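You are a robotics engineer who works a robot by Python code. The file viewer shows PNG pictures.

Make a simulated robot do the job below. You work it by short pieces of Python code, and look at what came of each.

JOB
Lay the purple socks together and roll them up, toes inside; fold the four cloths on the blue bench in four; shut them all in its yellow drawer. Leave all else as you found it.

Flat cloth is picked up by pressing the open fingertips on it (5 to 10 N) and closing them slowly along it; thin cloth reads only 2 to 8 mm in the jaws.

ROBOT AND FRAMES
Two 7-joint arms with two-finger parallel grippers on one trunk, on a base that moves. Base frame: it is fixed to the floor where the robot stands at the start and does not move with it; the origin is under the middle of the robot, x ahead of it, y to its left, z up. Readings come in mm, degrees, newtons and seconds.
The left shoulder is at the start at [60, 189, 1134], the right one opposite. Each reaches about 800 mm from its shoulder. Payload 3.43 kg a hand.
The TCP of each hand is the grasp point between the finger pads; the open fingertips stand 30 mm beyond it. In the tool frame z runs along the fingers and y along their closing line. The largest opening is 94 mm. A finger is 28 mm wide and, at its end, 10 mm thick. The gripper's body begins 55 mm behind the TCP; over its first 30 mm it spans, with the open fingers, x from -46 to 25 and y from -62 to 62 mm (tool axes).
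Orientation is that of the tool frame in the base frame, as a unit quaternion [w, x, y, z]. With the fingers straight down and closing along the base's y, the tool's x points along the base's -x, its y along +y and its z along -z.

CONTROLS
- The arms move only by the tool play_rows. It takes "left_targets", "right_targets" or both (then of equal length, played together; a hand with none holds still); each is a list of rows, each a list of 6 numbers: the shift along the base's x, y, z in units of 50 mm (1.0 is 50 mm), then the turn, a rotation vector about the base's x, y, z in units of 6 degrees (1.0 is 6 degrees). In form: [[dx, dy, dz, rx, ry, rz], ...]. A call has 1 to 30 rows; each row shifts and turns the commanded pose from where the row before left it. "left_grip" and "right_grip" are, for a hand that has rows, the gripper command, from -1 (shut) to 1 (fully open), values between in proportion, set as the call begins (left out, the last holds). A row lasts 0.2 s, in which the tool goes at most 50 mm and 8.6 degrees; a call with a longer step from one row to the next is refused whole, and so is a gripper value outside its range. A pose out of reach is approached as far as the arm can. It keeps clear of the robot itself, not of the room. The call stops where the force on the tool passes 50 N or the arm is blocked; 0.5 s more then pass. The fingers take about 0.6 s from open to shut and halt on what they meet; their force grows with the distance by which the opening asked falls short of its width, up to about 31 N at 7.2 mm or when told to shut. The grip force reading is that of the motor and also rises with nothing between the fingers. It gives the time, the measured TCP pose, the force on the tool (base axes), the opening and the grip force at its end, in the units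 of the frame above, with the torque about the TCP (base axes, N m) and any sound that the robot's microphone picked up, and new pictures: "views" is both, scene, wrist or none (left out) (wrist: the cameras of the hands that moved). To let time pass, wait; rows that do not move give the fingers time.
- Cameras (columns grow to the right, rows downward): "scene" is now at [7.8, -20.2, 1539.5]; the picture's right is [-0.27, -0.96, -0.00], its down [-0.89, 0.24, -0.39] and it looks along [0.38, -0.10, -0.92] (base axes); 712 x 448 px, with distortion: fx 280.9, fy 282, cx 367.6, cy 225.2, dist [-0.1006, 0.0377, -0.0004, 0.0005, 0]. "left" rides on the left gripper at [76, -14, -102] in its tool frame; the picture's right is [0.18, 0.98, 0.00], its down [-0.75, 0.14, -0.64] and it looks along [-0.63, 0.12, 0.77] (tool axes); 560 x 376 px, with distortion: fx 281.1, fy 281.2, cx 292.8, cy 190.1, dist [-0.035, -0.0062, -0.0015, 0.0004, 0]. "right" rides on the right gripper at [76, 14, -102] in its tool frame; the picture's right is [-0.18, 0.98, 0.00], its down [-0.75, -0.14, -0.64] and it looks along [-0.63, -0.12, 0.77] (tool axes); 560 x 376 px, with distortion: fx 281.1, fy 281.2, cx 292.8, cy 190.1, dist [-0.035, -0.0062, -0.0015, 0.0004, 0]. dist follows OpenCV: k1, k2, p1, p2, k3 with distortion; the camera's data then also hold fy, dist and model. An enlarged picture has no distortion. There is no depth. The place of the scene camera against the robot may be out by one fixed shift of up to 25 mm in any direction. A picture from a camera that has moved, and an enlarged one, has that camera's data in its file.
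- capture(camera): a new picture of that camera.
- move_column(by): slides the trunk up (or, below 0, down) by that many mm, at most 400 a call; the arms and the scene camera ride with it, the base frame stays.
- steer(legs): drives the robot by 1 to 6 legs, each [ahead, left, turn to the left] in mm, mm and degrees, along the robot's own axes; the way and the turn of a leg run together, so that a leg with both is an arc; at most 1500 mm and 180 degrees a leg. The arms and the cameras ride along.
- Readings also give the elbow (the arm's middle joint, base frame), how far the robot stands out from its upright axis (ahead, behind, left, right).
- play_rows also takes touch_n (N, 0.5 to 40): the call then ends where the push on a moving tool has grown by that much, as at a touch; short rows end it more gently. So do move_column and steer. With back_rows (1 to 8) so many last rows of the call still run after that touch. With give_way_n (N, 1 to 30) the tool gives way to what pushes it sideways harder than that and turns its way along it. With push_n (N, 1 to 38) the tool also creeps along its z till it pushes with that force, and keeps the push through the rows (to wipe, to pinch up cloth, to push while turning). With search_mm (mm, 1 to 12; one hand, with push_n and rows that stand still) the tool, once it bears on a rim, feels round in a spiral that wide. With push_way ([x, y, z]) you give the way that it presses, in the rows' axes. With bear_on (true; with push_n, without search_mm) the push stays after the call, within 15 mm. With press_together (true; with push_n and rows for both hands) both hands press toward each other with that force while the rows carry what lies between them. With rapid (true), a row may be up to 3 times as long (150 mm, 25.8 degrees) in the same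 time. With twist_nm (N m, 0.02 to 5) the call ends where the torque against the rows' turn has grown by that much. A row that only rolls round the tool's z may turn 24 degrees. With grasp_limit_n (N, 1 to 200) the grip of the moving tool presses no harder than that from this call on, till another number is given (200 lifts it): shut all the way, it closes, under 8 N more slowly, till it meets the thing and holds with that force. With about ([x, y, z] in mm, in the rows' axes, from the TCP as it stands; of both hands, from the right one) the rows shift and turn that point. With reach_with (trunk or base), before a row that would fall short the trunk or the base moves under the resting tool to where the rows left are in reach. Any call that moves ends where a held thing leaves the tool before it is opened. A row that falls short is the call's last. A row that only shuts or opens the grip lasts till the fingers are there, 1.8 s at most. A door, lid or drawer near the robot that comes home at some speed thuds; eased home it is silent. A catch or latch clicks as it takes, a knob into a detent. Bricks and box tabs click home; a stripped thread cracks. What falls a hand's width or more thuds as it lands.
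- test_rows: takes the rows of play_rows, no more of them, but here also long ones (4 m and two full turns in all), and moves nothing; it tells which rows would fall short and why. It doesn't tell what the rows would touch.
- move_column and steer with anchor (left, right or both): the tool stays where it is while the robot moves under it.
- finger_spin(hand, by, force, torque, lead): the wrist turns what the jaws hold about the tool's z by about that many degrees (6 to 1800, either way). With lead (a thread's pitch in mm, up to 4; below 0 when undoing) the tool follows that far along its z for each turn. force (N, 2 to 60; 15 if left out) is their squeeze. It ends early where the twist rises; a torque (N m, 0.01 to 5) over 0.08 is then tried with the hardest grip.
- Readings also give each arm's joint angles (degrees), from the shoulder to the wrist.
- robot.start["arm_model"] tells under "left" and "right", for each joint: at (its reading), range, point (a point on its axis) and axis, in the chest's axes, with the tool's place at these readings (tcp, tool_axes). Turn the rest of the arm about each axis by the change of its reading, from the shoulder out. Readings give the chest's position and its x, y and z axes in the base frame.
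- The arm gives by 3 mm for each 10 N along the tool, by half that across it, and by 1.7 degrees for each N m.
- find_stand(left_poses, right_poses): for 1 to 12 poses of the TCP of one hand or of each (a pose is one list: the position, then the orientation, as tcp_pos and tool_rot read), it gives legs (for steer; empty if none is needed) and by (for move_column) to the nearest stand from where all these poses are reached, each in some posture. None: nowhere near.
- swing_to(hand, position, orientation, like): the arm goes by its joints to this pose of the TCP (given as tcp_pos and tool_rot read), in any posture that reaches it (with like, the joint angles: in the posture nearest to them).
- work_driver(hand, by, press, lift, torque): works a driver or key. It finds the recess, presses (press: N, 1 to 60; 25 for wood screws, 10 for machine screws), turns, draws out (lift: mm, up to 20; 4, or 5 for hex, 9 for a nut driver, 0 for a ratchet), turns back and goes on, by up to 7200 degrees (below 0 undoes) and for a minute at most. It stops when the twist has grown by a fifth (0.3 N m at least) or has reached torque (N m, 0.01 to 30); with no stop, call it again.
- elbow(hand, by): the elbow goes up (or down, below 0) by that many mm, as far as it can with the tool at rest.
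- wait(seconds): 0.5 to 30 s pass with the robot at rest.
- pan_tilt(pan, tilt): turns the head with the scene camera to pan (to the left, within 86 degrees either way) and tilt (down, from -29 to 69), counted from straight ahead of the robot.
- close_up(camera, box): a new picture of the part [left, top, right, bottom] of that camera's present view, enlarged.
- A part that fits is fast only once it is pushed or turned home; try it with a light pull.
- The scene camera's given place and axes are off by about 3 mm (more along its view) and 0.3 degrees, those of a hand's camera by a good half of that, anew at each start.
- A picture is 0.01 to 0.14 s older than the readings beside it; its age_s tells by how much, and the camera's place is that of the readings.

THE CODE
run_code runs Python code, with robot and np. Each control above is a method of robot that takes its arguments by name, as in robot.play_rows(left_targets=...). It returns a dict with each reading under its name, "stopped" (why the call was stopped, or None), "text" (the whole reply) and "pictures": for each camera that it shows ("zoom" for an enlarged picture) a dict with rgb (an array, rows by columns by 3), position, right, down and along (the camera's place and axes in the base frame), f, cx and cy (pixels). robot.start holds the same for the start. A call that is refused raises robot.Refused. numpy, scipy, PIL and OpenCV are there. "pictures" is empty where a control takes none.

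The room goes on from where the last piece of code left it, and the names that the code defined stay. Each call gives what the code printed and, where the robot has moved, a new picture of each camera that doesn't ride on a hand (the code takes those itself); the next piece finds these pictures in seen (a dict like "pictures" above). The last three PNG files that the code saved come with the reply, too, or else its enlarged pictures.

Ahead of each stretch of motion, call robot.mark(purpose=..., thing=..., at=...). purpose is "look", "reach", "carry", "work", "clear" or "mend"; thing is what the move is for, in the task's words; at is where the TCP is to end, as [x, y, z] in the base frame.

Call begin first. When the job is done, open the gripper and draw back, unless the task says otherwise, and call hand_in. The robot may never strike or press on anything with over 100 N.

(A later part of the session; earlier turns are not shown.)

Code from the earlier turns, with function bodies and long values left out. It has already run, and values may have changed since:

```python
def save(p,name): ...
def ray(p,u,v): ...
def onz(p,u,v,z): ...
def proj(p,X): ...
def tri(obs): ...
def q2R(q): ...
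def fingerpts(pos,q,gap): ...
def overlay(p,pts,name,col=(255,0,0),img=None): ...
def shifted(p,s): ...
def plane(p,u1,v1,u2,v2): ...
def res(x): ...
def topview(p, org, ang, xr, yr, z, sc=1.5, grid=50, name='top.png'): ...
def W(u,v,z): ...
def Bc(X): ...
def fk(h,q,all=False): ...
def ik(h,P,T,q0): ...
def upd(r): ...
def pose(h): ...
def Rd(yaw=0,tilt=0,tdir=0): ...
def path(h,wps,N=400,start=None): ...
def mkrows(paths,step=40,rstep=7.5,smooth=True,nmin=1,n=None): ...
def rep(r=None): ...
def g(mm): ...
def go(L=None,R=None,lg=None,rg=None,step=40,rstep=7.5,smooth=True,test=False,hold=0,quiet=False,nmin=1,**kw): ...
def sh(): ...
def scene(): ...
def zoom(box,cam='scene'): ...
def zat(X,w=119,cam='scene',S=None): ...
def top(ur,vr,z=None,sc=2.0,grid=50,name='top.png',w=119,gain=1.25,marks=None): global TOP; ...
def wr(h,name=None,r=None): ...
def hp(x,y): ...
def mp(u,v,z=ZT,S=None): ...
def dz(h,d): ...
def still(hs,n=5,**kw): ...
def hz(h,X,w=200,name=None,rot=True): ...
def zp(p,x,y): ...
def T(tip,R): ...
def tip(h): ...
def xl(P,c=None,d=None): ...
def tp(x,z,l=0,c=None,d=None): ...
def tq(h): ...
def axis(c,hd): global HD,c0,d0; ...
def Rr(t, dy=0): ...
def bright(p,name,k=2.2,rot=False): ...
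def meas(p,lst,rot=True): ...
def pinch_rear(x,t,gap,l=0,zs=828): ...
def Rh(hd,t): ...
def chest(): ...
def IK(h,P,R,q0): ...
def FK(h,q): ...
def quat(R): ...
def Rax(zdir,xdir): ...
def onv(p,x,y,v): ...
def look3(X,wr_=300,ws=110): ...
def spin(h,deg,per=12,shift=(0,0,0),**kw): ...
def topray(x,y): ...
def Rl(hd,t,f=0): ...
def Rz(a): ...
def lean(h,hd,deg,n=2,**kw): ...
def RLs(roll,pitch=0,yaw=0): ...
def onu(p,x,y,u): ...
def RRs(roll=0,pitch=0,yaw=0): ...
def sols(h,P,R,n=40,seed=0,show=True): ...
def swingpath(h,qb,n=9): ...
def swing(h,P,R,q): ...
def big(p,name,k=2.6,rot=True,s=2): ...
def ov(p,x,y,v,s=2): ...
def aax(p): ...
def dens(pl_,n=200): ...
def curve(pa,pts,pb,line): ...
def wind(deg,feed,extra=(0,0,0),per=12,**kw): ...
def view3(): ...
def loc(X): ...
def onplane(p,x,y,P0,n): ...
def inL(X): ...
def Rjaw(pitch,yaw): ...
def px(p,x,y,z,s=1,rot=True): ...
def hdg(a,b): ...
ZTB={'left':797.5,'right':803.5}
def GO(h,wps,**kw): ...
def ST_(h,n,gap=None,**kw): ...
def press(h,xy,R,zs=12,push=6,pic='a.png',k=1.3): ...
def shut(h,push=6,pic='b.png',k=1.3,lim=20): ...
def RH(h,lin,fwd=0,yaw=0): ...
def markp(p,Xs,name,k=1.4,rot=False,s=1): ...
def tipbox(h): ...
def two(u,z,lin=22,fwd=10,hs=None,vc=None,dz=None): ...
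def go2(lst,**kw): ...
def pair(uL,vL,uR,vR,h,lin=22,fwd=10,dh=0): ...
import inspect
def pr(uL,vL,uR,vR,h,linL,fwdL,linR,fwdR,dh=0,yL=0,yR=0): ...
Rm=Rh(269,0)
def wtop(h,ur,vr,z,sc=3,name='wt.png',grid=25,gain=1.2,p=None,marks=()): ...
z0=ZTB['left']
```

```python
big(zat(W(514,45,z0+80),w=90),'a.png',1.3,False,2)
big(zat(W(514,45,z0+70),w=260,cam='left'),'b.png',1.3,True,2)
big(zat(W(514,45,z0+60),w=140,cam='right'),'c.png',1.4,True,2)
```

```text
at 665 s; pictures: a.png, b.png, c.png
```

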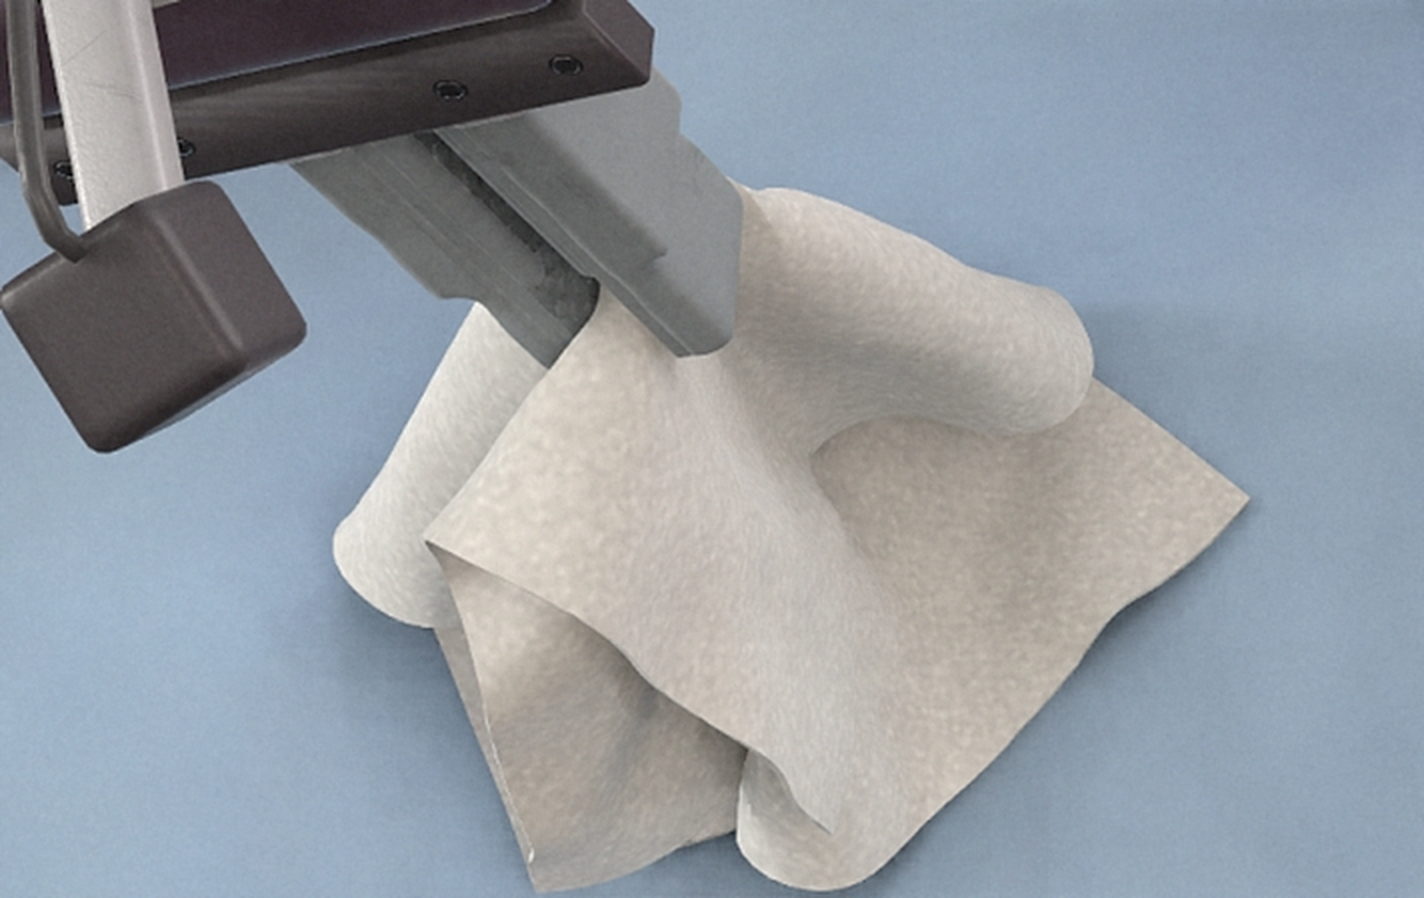

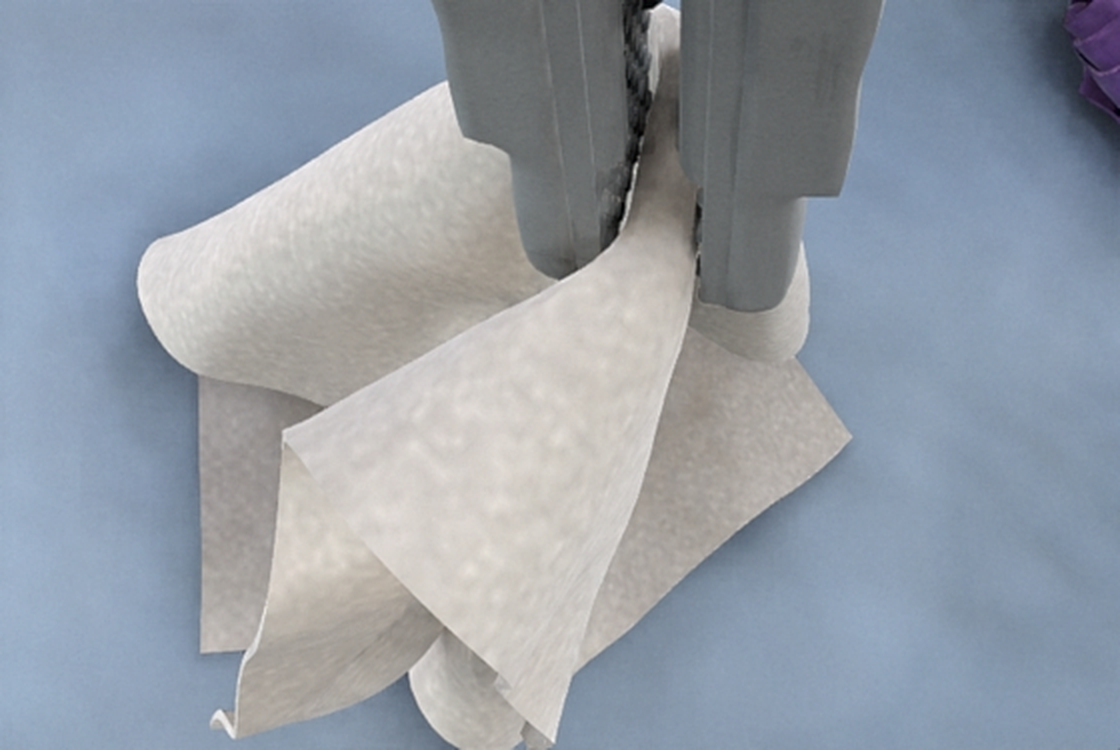

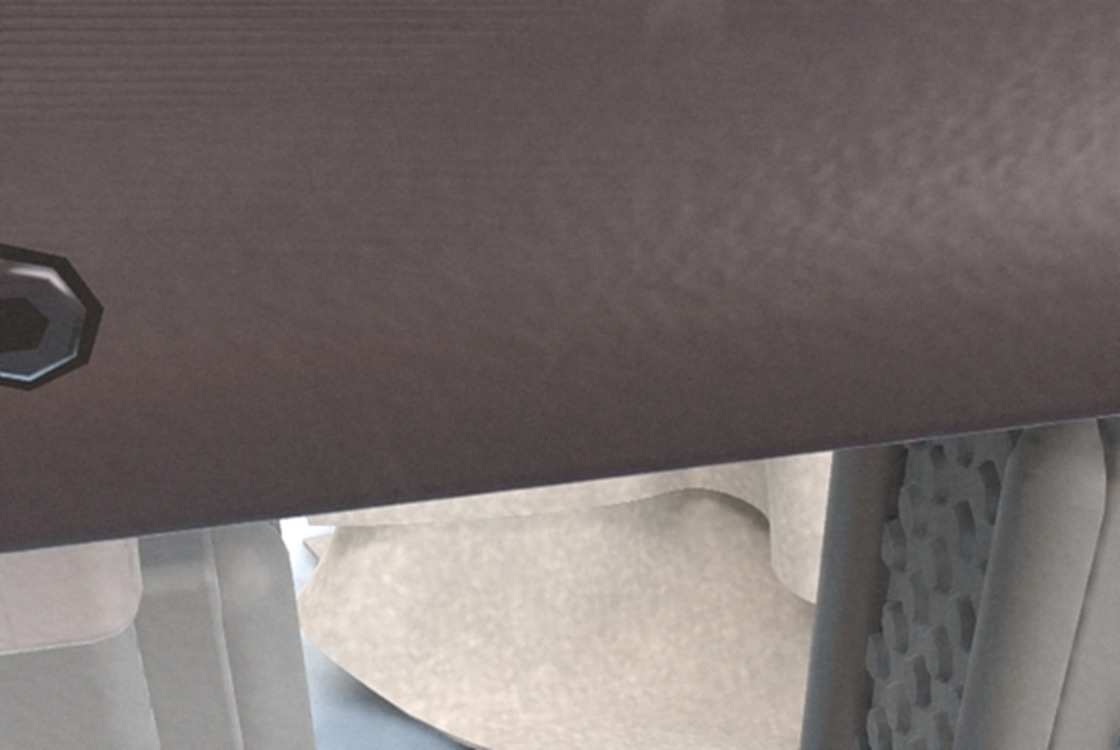

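```python
pa=zat(W(514,45,z0+80),w=90);pb=zat(W(514,45,z0+70),w=260,cam='left')
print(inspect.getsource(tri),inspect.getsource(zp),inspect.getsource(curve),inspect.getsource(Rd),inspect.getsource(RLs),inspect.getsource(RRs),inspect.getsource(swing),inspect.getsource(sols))
for zz in (797,805,820): print(zz,px(pa,1248,497,zz,2,False).round(1),px(pb,850,437,zz,2,True).round(1),'|',px(pb,203,652,zz,2,True).round(1))
top((400,680),(-160,240),sc=2.6);
```

```text
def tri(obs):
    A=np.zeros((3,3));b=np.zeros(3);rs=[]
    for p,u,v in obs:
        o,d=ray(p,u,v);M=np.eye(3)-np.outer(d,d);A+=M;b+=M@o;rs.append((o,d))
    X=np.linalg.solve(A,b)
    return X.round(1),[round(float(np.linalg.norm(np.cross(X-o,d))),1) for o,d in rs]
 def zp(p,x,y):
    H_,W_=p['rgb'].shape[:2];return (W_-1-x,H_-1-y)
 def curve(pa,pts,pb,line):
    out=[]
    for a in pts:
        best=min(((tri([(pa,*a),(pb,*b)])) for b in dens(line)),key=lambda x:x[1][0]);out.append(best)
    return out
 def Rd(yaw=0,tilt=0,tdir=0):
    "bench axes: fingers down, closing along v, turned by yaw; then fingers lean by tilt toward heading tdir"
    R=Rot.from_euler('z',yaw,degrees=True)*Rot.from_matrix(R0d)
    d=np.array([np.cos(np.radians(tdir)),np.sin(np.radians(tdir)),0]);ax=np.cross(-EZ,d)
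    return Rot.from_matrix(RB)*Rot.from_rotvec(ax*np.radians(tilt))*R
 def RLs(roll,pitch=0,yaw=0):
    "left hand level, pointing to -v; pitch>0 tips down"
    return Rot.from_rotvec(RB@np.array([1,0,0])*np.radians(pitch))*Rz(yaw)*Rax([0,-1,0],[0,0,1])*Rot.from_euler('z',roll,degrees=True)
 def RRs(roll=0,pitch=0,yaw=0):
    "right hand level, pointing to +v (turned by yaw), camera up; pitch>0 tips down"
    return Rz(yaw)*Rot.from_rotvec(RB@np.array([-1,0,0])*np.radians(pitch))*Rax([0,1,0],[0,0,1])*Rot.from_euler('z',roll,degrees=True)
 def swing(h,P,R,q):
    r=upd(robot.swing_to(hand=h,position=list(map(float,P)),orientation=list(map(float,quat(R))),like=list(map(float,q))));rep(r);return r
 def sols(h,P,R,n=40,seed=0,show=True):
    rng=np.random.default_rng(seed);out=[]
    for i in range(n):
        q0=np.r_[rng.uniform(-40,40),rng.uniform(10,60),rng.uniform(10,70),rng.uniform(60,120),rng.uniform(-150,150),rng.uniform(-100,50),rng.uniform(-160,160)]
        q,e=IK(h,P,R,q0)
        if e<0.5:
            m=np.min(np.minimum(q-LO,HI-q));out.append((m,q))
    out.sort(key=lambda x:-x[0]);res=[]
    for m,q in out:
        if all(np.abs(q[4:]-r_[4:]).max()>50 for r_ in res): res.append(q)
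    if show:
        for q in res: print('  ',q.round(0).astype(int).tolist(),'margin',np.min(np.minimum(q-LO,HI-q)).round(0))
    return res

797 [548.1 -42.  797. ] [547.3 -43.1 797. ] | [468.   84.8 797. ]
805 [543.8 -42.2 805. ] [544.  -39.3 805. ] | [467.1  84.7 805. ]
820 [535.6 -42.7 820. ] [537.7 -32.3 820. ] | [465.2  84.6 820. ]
at 665 s; pictures: top.png
```

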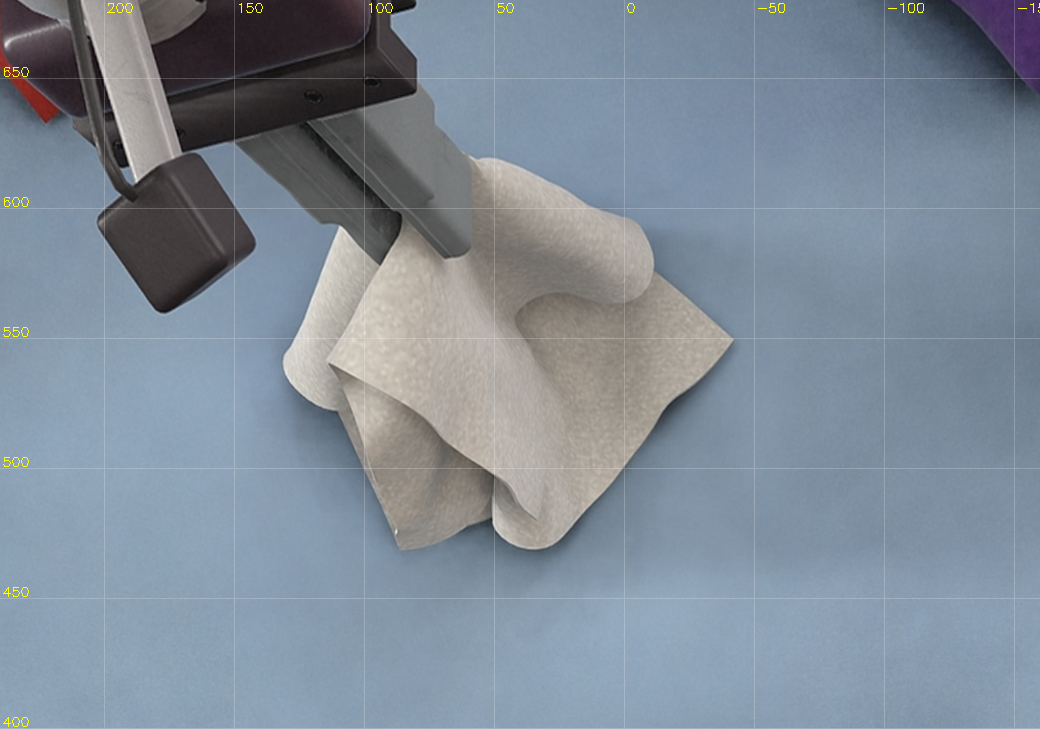

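```python
robot.mark(purpose="mend",thing="white cloth (corner, to spread it again)",at=W(548,-38,ZTB['right']+30).tolist())
Rp=Rh(270,1.4)
Lw=[T((514,70,z0+128),Rh(270,-24)),T((514,92,z0+112),Rh(270,-28))]
Rw=[T((520,-120,ZTB['right']+80),Rh(305,5)),T((548,-40,ZTB['right']+38),Rp)]
r=go(L=Lw,R=Rw,test=True)
if 'every row' in r['text']:
    go(L=Lw,R=Rw,rg=30)
    p=wtop('right',(480,620),(-110,40),ZTB['right'],sc=5,marks=[tip('right')]);wr('right')
```

```text
13 right hand would fall short: row 8, 9, 10, 11, 12, 13 (row 8: joint 5 at its end (1 is at the shoulder); short by 13.0 mm and 6.0 degrees; another posture of the arm reaches the last pose; with reach_with the robot looks for a place from which the rows are in reach)
at 665 s; pictures: scene
```

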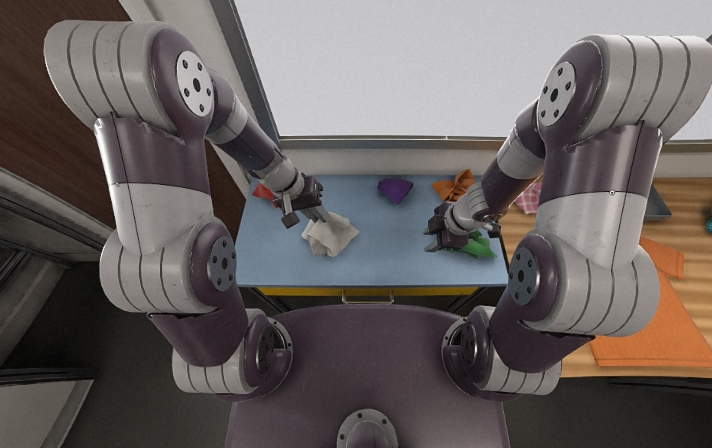

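```python
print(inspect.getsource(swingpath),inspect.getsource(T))
for nm,Rq in dict(near=Rh(270,1.4),far=Rh(90,-1.4)).items():
    print(nm);ss=sols('right',*T((548,-40,ZTB['right']+45),Rq))
    for q in ss: swingpath('right',q)
print('hang');sols('right',*T((560,-180,1205),Rh(10,-38)))
print('spread');sols('right',*T((520,-178,1075),RH('right',22,16)))
print('end');sols('right',*T((476,-174,818),RH('right',18,10)))
```

```text
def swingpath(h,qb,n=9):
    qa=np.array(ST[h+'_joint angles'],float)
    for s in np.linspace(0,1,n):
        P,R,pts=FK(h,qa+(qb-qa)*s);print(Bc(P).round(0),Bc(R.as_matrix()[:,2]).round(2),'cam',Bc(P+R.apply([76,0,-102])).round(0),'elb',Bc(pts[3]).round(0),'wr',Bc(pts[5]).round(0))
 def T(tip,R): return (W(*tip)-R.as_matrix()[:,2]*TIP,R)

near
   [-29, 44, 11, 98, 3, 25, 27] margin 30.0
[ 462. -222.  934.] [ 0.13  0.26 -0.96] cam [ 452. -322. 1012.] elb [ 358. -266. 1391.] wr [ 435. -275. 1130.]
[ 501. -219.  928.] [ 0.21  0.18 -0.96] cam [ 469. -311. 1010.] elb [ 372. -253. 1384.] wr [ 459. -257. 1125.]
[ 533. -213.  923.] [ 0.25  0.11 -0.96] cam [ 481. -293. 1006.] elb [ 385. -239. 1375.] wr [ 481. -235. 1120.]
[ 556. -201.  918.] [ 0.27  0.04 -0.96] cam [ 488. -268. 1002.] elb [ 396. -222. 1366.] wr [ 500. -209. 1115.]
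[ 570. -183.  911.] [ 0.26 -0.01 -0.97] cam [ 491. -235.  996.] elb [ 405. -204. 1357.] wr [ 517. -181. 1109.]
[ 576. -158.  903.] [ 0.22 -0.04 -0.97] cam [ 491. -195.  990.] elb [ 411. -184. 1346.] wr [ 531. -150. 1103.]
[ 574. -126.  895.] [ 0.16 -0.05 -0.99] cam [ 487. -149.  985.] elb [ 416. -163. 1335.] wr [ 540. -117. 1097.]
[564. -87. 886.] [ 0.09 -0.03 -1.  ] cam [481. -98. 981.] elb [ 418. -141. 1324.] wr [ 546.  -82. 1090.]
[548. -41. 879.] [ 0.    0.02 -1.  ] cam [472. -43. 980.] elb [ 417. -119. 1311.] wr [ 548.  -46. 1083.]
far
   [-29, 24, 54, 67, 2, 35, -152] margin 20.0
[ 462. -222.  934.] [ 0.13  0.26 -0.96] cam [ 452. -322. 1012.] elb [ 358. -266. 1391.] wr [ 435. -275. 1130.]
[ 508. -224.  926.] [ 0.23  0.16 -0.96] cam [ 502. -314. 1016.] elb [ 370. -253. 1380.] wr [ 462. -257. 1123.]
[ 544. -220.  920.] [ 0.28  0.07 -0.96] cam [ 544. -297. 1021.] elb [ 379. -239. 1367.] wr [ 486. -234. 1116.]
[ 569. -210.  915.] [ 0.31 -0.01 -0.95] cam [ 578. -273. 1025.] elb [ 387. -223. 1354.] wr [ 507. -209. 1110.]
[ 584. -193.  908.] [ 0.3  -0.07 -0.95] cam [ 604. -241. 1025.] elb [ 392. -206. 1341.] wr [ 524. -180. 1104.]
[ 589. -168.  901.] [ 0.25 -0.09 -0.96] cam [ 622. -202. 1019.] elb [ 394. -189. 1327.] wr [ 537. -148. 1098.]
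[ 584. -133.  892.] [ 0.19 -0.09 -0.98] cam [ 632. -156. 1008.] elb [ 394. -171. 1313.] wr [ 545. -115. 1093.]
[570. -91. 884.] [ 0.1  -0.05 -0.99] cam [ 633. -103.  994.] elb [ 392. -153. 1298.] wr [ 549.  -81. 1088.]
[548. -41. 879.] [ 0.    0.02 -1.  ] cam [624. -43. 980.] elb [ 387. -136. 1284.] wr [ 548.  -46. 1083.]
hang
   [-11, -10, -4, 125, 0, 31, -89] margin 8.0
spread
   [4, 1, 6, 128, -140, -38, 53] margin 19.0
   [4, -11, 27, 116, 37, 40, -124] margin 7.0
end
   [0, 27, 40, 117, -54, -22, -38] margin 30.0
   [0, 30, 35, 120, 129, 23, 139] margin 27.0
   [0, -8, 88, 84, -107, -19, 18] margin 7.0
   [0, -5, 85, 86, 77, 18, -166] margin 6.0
at 665 s; pictures: none, as the robot has not moved
```

```python
robot.mark(purpose="mend",thing="white cloth (corner, to spread it again)",at=W(548,-38,ZTB['right']+30).tolist())
go(L=Lw,quiet=True)
swing('right',*T((548,-40,ZTB['right']+42),Rp),[-29,44,11,98,3,25,27])
p=wtop('right',(480,620),(-110,40),ZTB['right'],sc=5,marks=[tip('right')]);wr('right');
```

```text
left: uvz [514.1 107.7 935.8] z[-0.   -0.47 -0.88] y[-0.    0.88 -0.47] F [-0.1 -0.1 -0.3] gap 9.9 gf 18.6 q [13, 30, 15, 118, 50, 36, -59]
right: uvz [548.5 -38.9 875.4] z[-0.    0.02 -1.  ] y[0.   1.   0.02] F [-0.1 -0.  -0.4] gap 33.8 gf 0.1 q [-30, 47, 8, 100, 2, 25, 28]
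t 668.2 stopped None
at 668 s; pictures: scene, wt.png, right.png
```

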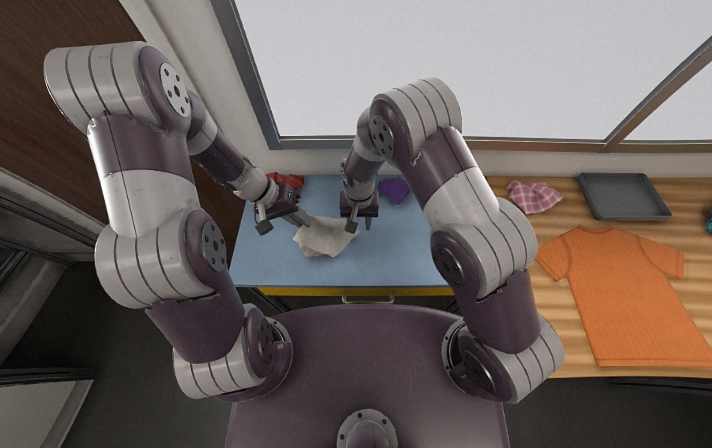

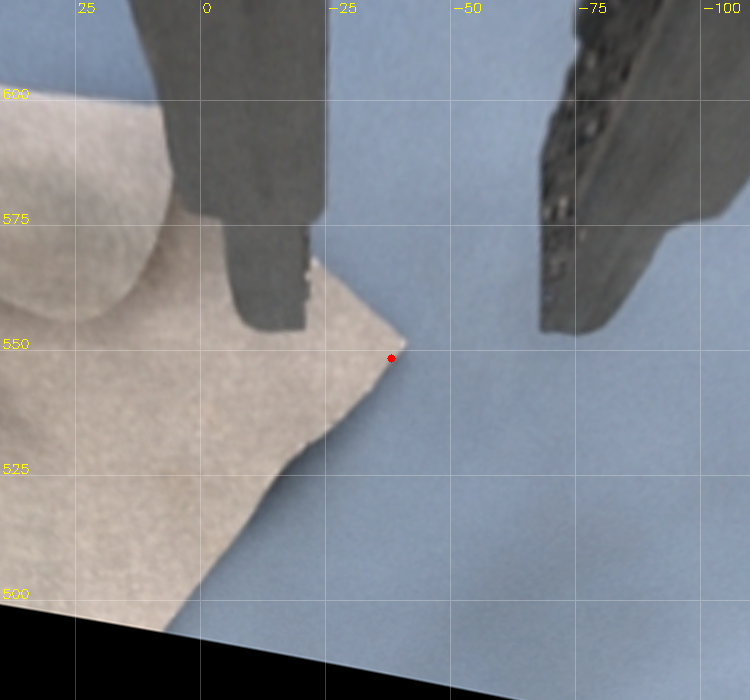

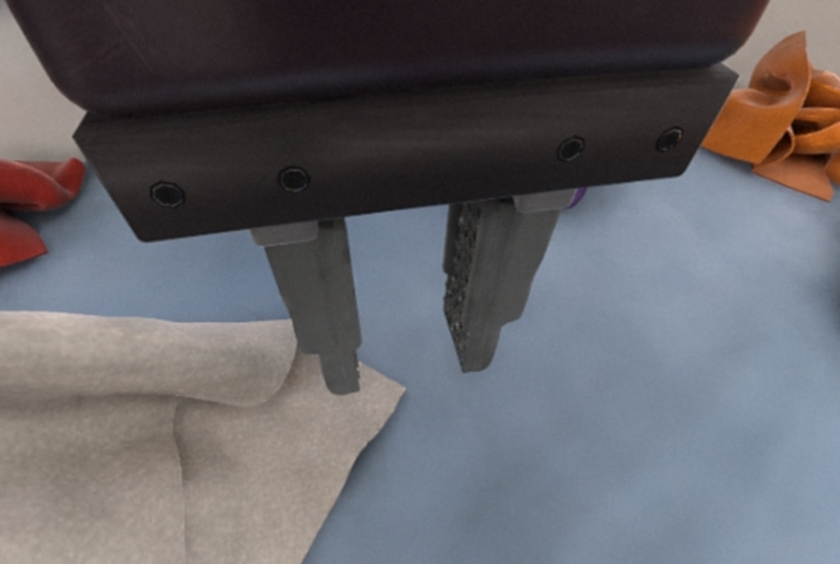

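```python
press('right',(551,-36.5),Rp)
```

```text
right tool F [ 0.1 -0.1 -6.9] T [-0.092  0.067 -0.018] load at y 13.4
tip [551.3 -36.8 804.7]
at 672 s; pictures: scene, a.png
```

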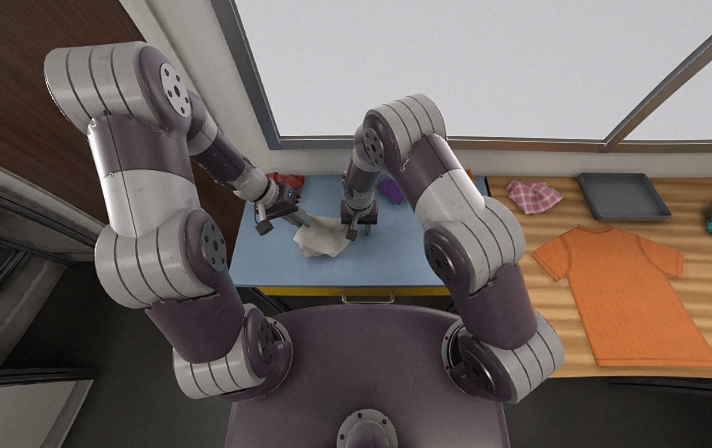

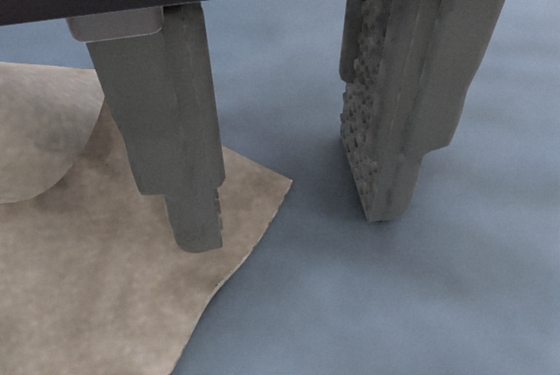

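```python
shut('right')
print('L level');
for yw in (32,20):
    sols('left',*T((540,-100,960),RLs(180,5,yw)))
```

```text
gap 1.5 20.3
right tool F [ 0.7  0.2 -4.8] T [-0.05   0.009 -0.02 ] load at y 10.5
L level
   [-8, 22, 68, 95, -49, -89, -7] margin 26.0
   [-2, 26, 63, 90, -68, -85, 0] margin 30.0
at 674 s; pictures: scene, b.png
```

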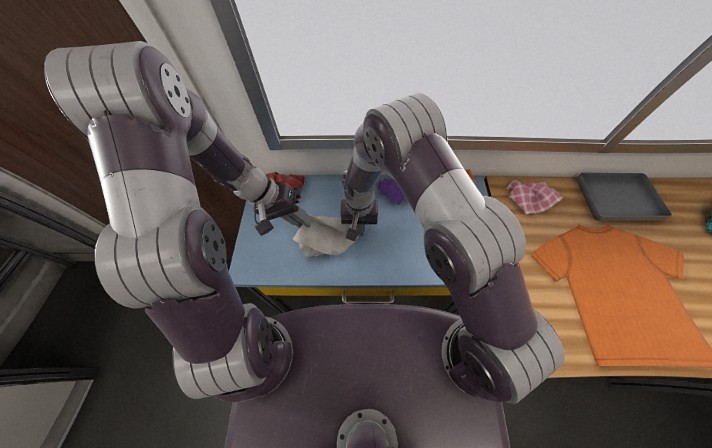

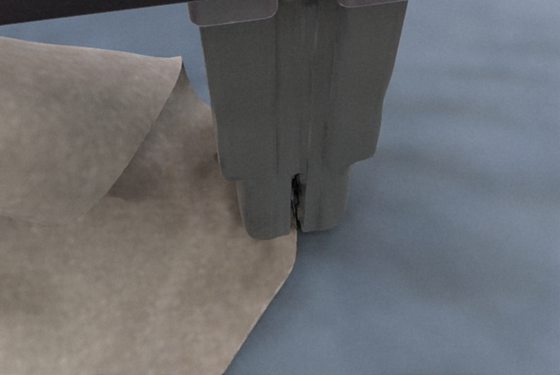

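```python
zr=ZTB['right']
Rw=[T((553,-45,zr+50),Rh(280,0)),T((565,-100,zr+220),Rh(330,-15)),T((585,-140,1205),Rh(10,-38))]
Lw=[T((514,110,z0+135),Rh(270,-28)),T((510,135,z0+165),Rh(270,-30)),T((505,150,z0+180),Rh(270,-32))]
r=go(L=Lw,R=Rw,test=True)
if 'every row' in r['text']:
    robot.mark(purpose="mend",thing="white cloth (hang it from its corner)",at=Rw[-1][0].tolist())
    ST_('left',2,gap=44,quiet=True)
    go(L=Lw,R=Rw,step=35,hold=2)
    pa=zat(W(585,-140,1030),w=260);big(pa,'a.png',1.3,False,2);pb=wr('right')
```

```text
15 every row is in reach
left: uvz [ 505.3  165.2 1002.9] z[-0.   -0.53 -0.85] y[-0.    0.85 -0.53] F [-0.  -0.2 -0.4] gap 43.9 gf 0.2 q [25, 24, 9, 117, 38, 51, -54]
right: uvz [ 567.2 -143.9 1226.8] z[ 0.61  0.1  -0.78] y[-0.77 -0.14 -0.62] F [ 0.1  0.4 -1.1] gap 1.5 gf 20.5 q [-18, -4, -5, 121, -11, 30, -74]
t 679.3 stopped None
["left joints allow a turn about the tool's z of: [120.0, -220.0]", "right joints allow a turn about the tool's z of: [240.0, -90.0]"]
at 681 s; pictures: scene, a.png, right.png
```

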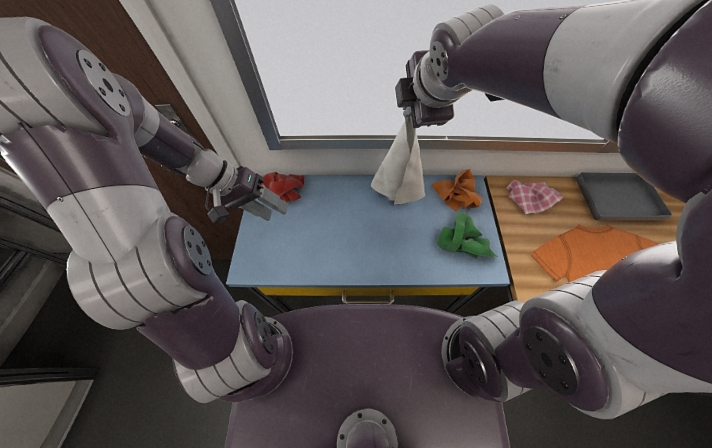

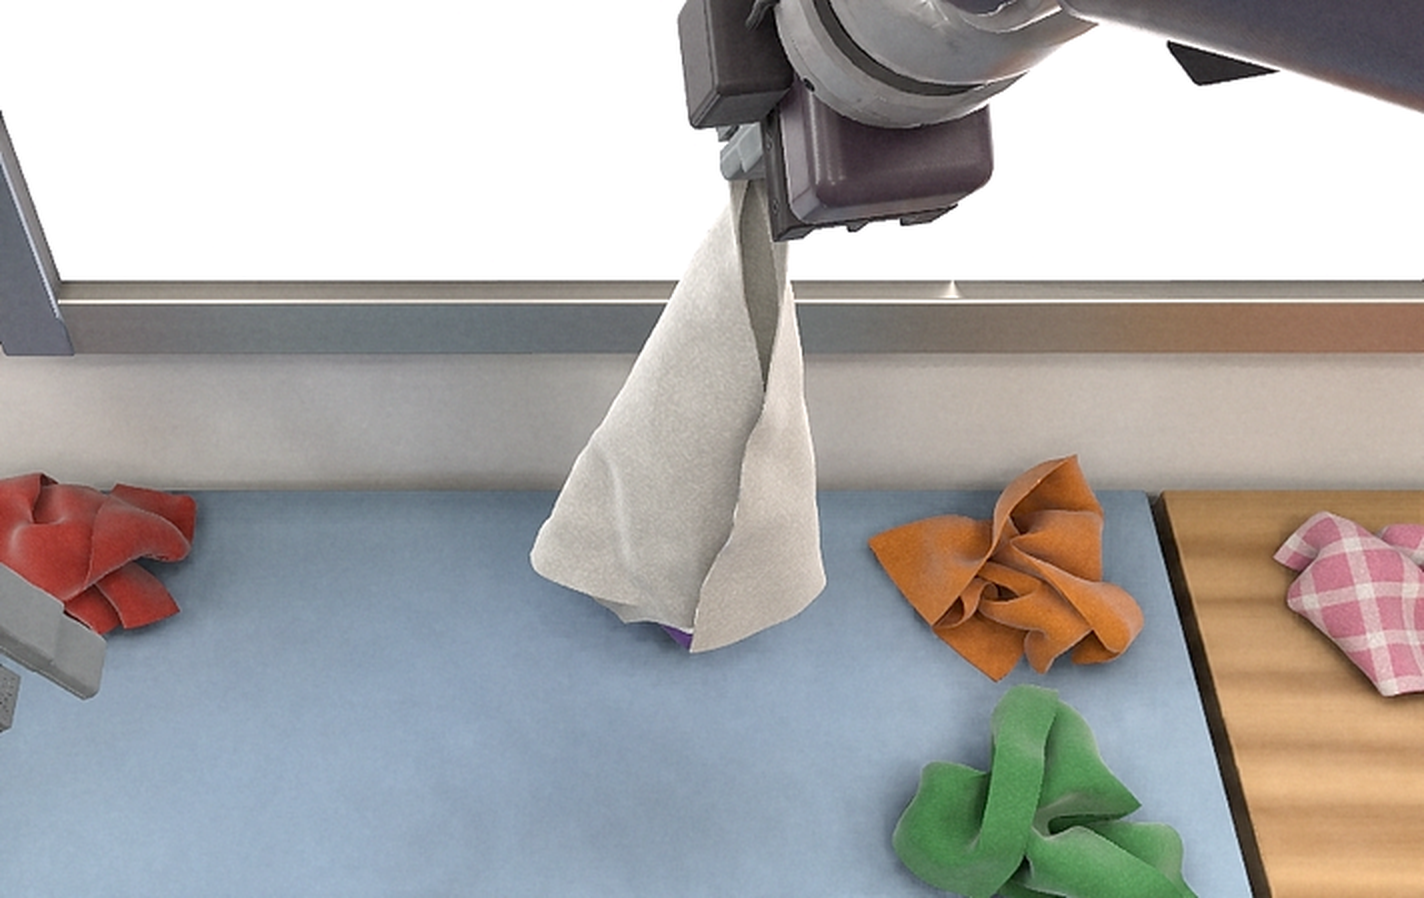

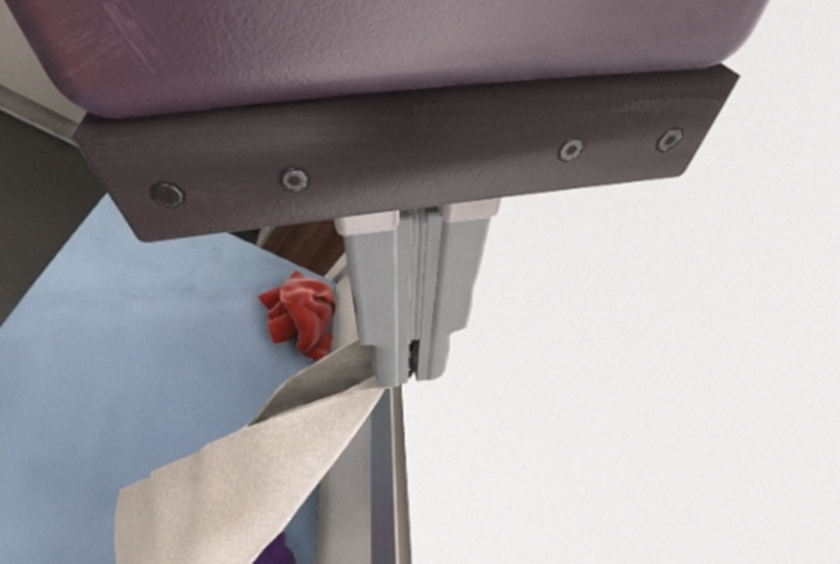

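```python
pa=zat(W(560,-140,960),w=110);big(pa,'a.png',1.25,False,2)
pl=wr('left')
pb=zat(W(550,-140,960),w=200,cam='right');big(pb,'b.png',1.25,True,2)
```

```text
at 682 s; pictures: a.png, left.png, b.png
```

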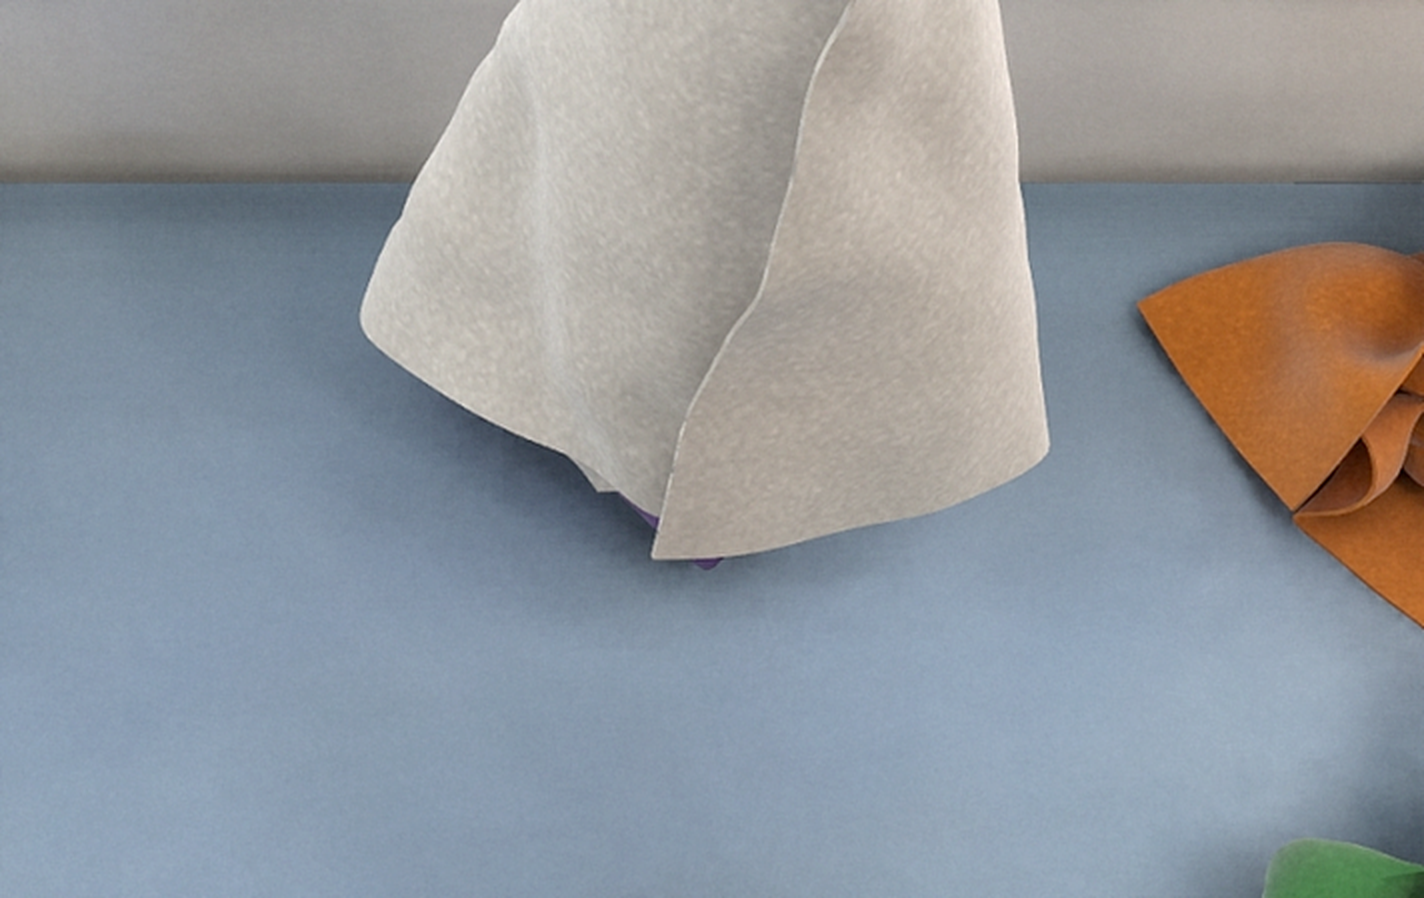

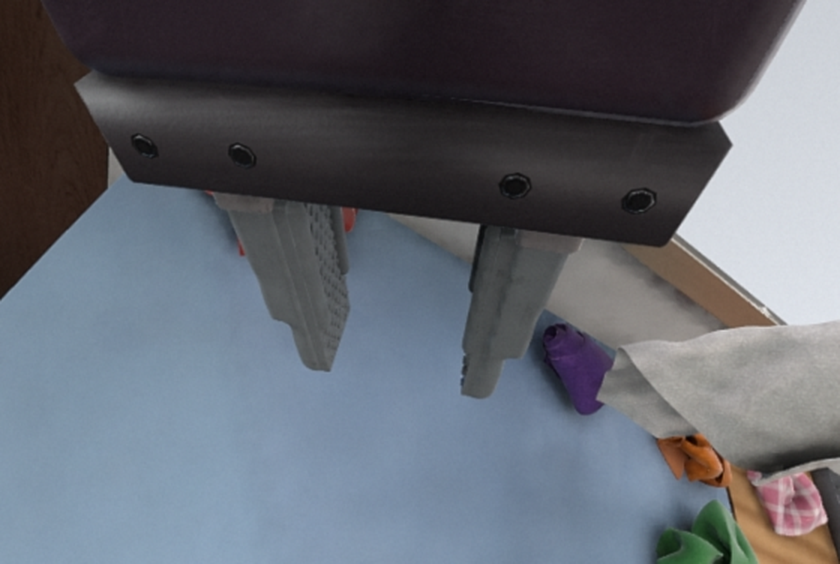

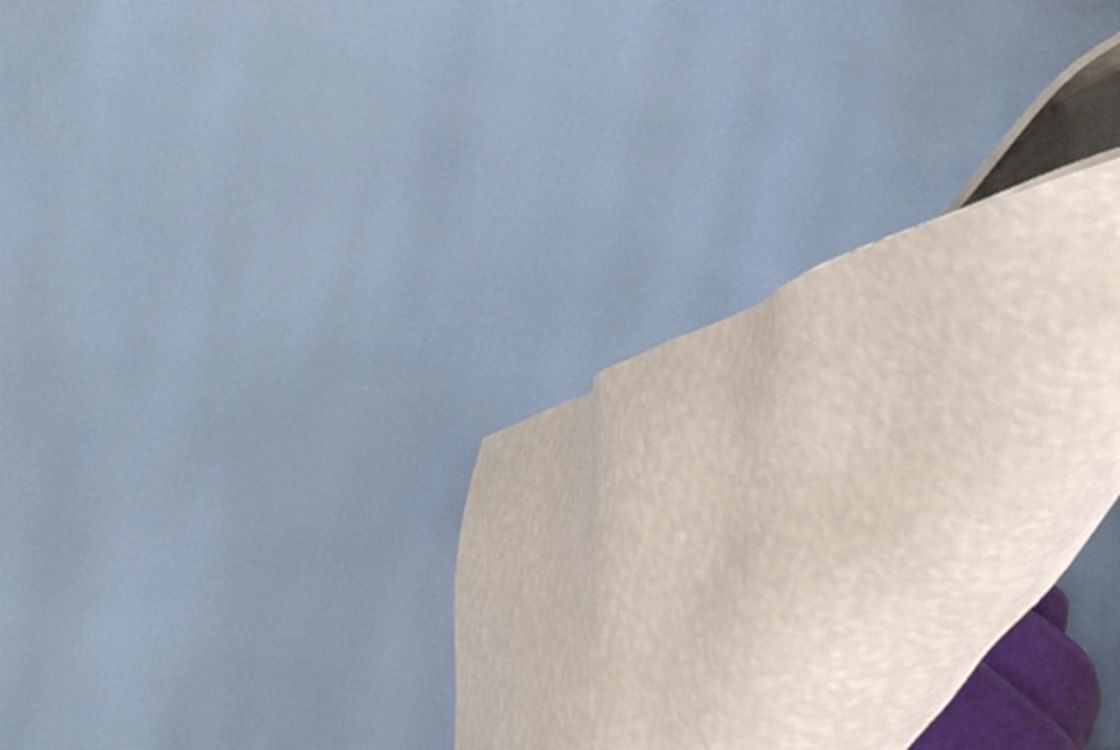

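```python
X,e=tri([(pa,652/2,558/2),(pb,*zp(pb,483/2,437/2))]);print(Bc(X).round(1),e)
pl=zat(X,w=150,cam='left');big(pl,'c.png',1.3,True,2)
print(tip('right'))
```

```text
[ 536.4 -126.2  961.3] [2.7, 2.7]
[ 585.54544106 -140.87963927 1203.27074466]
at 682 s; pictures: c.png
```

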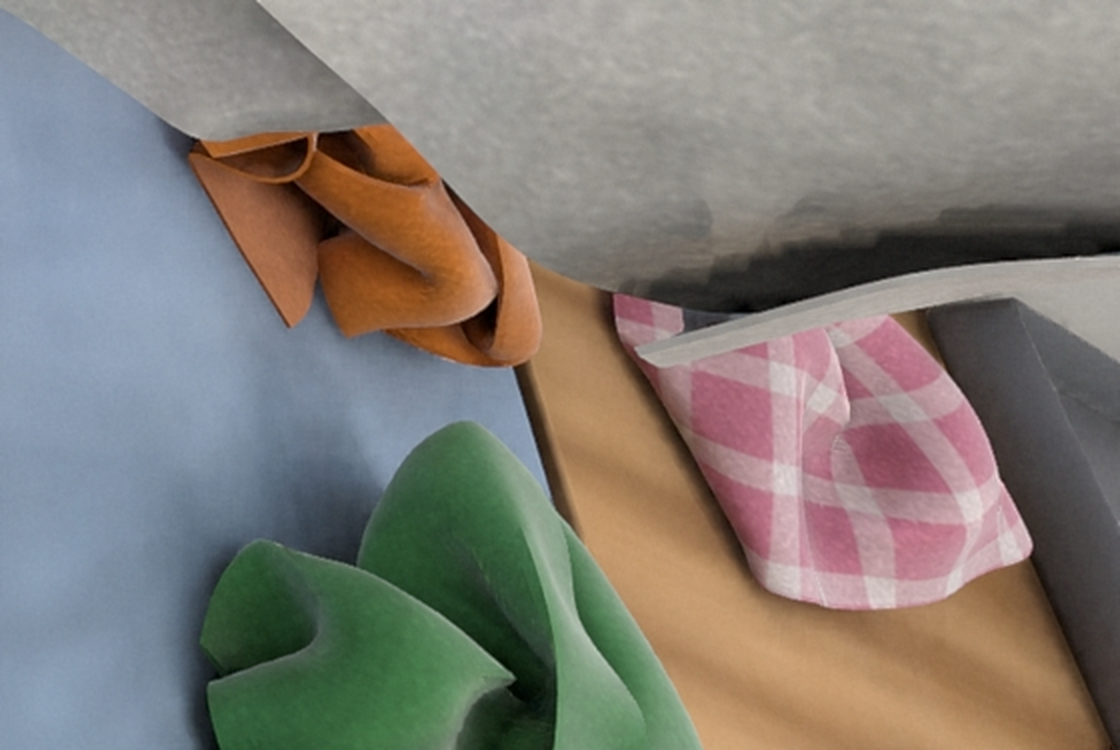

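```python
for X_,e in curve(pa,[(x/2,y/2) for x,y in [(700,557),(760,550),(850,528)]],pb,[zp(pb,x/2,y/2) for x,y in [(483,437),(465,510),(455,590),(455,750)]]): print('bottom',Bc(X_).round(1),e)
for X_,e in curve(pa,[(x/2,y/2) for x,y in [(668,490),(688,415),(735,330)]],pb,[zp(pb,x/2,y/2) for x,y in [(483,437),(590,392),(598,375),(775,295),(820,265),(950,212)]]): print('edge',Bc(X_).round(1),e)
Xc,e=tri([(pa,652/2,558/2),(pb,*zp(pb,483/2,437/2)),(pl,*zp(pl,636/2,348/2))]);Xc=Bc(Xc);print(Xc,e)
yaw=14;Rq=RLs(180,5,yaw);dz=Bc(Rq.as_matrix()[:,2]);print(dz)
pre=Xc-dz*70+[0,0,12]
for q in sols('left',*T(pre,Rq)): swingpath('left',q)
```

```text
bottom [ 542.9 -139.1  948.8] [0.0, 0.0]
bottom [ 548.3 -151.8  943.4] [0.0, 0.0]
bottom [ 554.6 -169.2  942.9] [1.1, 1.1]
edge [ 536.5 -129.8  980.7] [0.0, 0.0]
edge [ 539.9 -132.   999.6] [0.0, 0.0]
edge [ 540.  -138.  1024.6] [0.0, 0.0]
[ 536.05219328 -126.59125594  964.1       ] [3.4, 2.4, 1.3]
[ 0.2419219  -0.96660346 -0.08456684]
   [8, 21, 63, 91, -84, -85, 4] margin 30.0
[ 504.  166. 1004.] [-0.   -0.53 -0.85] cam [ 428.  221. 1090.] elb [ 355.  207. 1396.] wr [ 505.  275. 1178.]
[508. 214. 957.] [-0.   -0.24 -0.97] cam [ 432.  245. 1055.] elb [ 368.  205. 1383.] wr [ 508.  263. 1156.]
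[534. 250. 931.] [ 0.12  0.   -0.99] cam [ 448.  267. 1023.] elb [ 379.  202. 1368.] wr [ 510.  250. 1134.]
[576. 258. 919.] [ 0.33  0.11 -0.94] cam [475. 277. 995.] elb [ 388.  197. 1353.] wr [ 508.  236. 1112.]
[617. 230. 918.] [ 0.55  0.04 -0.84] cam [507. 269. 970.] elb [ 396.  191. 1337.] wr [ 505.  222. 1089.]
[640. 171. 923.] [ 0.69 -0.18 -0.7 ] cam [535. 238. 948.] elb [ 401.  185. 1320.] wr [ 498.  208. 1067.]
[630.  94. 935.] [ 0.69 -0.49 -0.53] cam [545. 188. 930.] elb [ 405.  177. 1303.] wr [ 489.  194. 1044.]
[585.  20. 955.] [ 0.52 -0.78 -0.33] cam [530. 129. 918.] elb [ 406.  169. 1286.] wr [ 477.  181. 1023.]
[512. -30. 985.] [ 0.24 -0.97 -0.08] cam [487.  75. 918.] elb [ 406.  161. 1269.] wr [ 462.  168. 1002.]
at 682 s; pictures: none, as the robot has not moved
```

```python
Rq=RLs(180,5,20);dz=Bc(Rq.as_matrix()[:,2]);pre=Xc-dz*65+[0,0,6]
robot.mark(purpose="mend",thing="white cloth (second corner)",at=T(pre,Rq)[0].tolist())
swing('left',*T(pre,Rq),[6,21,63,91,-76,-85,2])
pl=wr('left');pa=zat(W(*Xc),w=110);big(pa,'a.png',1.25,False,2)
pl=zat(W(*Xc),w=200,cam='left');big(pl,'c.png',1.3,True,2)
```

```text
left: uvz [503.7 -38.2 978.3] z[ 0.34 -0.94 -0.08] y[0.94 0.34 0.03] F [-0.2  0.  -0.3] gap 43.9 gf 0.0 q [6, 20, 64, 97, -76, -86, -3]
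right: uvz [ 567.1 -144.4 1226.6] z[ 0.61  0.1  -0.79] y[-0.77 -0.13 -0.62] F [-0.4  0.8 -1.5] gap 1.5 gf 20.8 q [-18, -1, -9, 123, -11, 31, -74]
t 684.9 stopped None
at 685 s; pictures: scene, left.png, a.png, c.png
```

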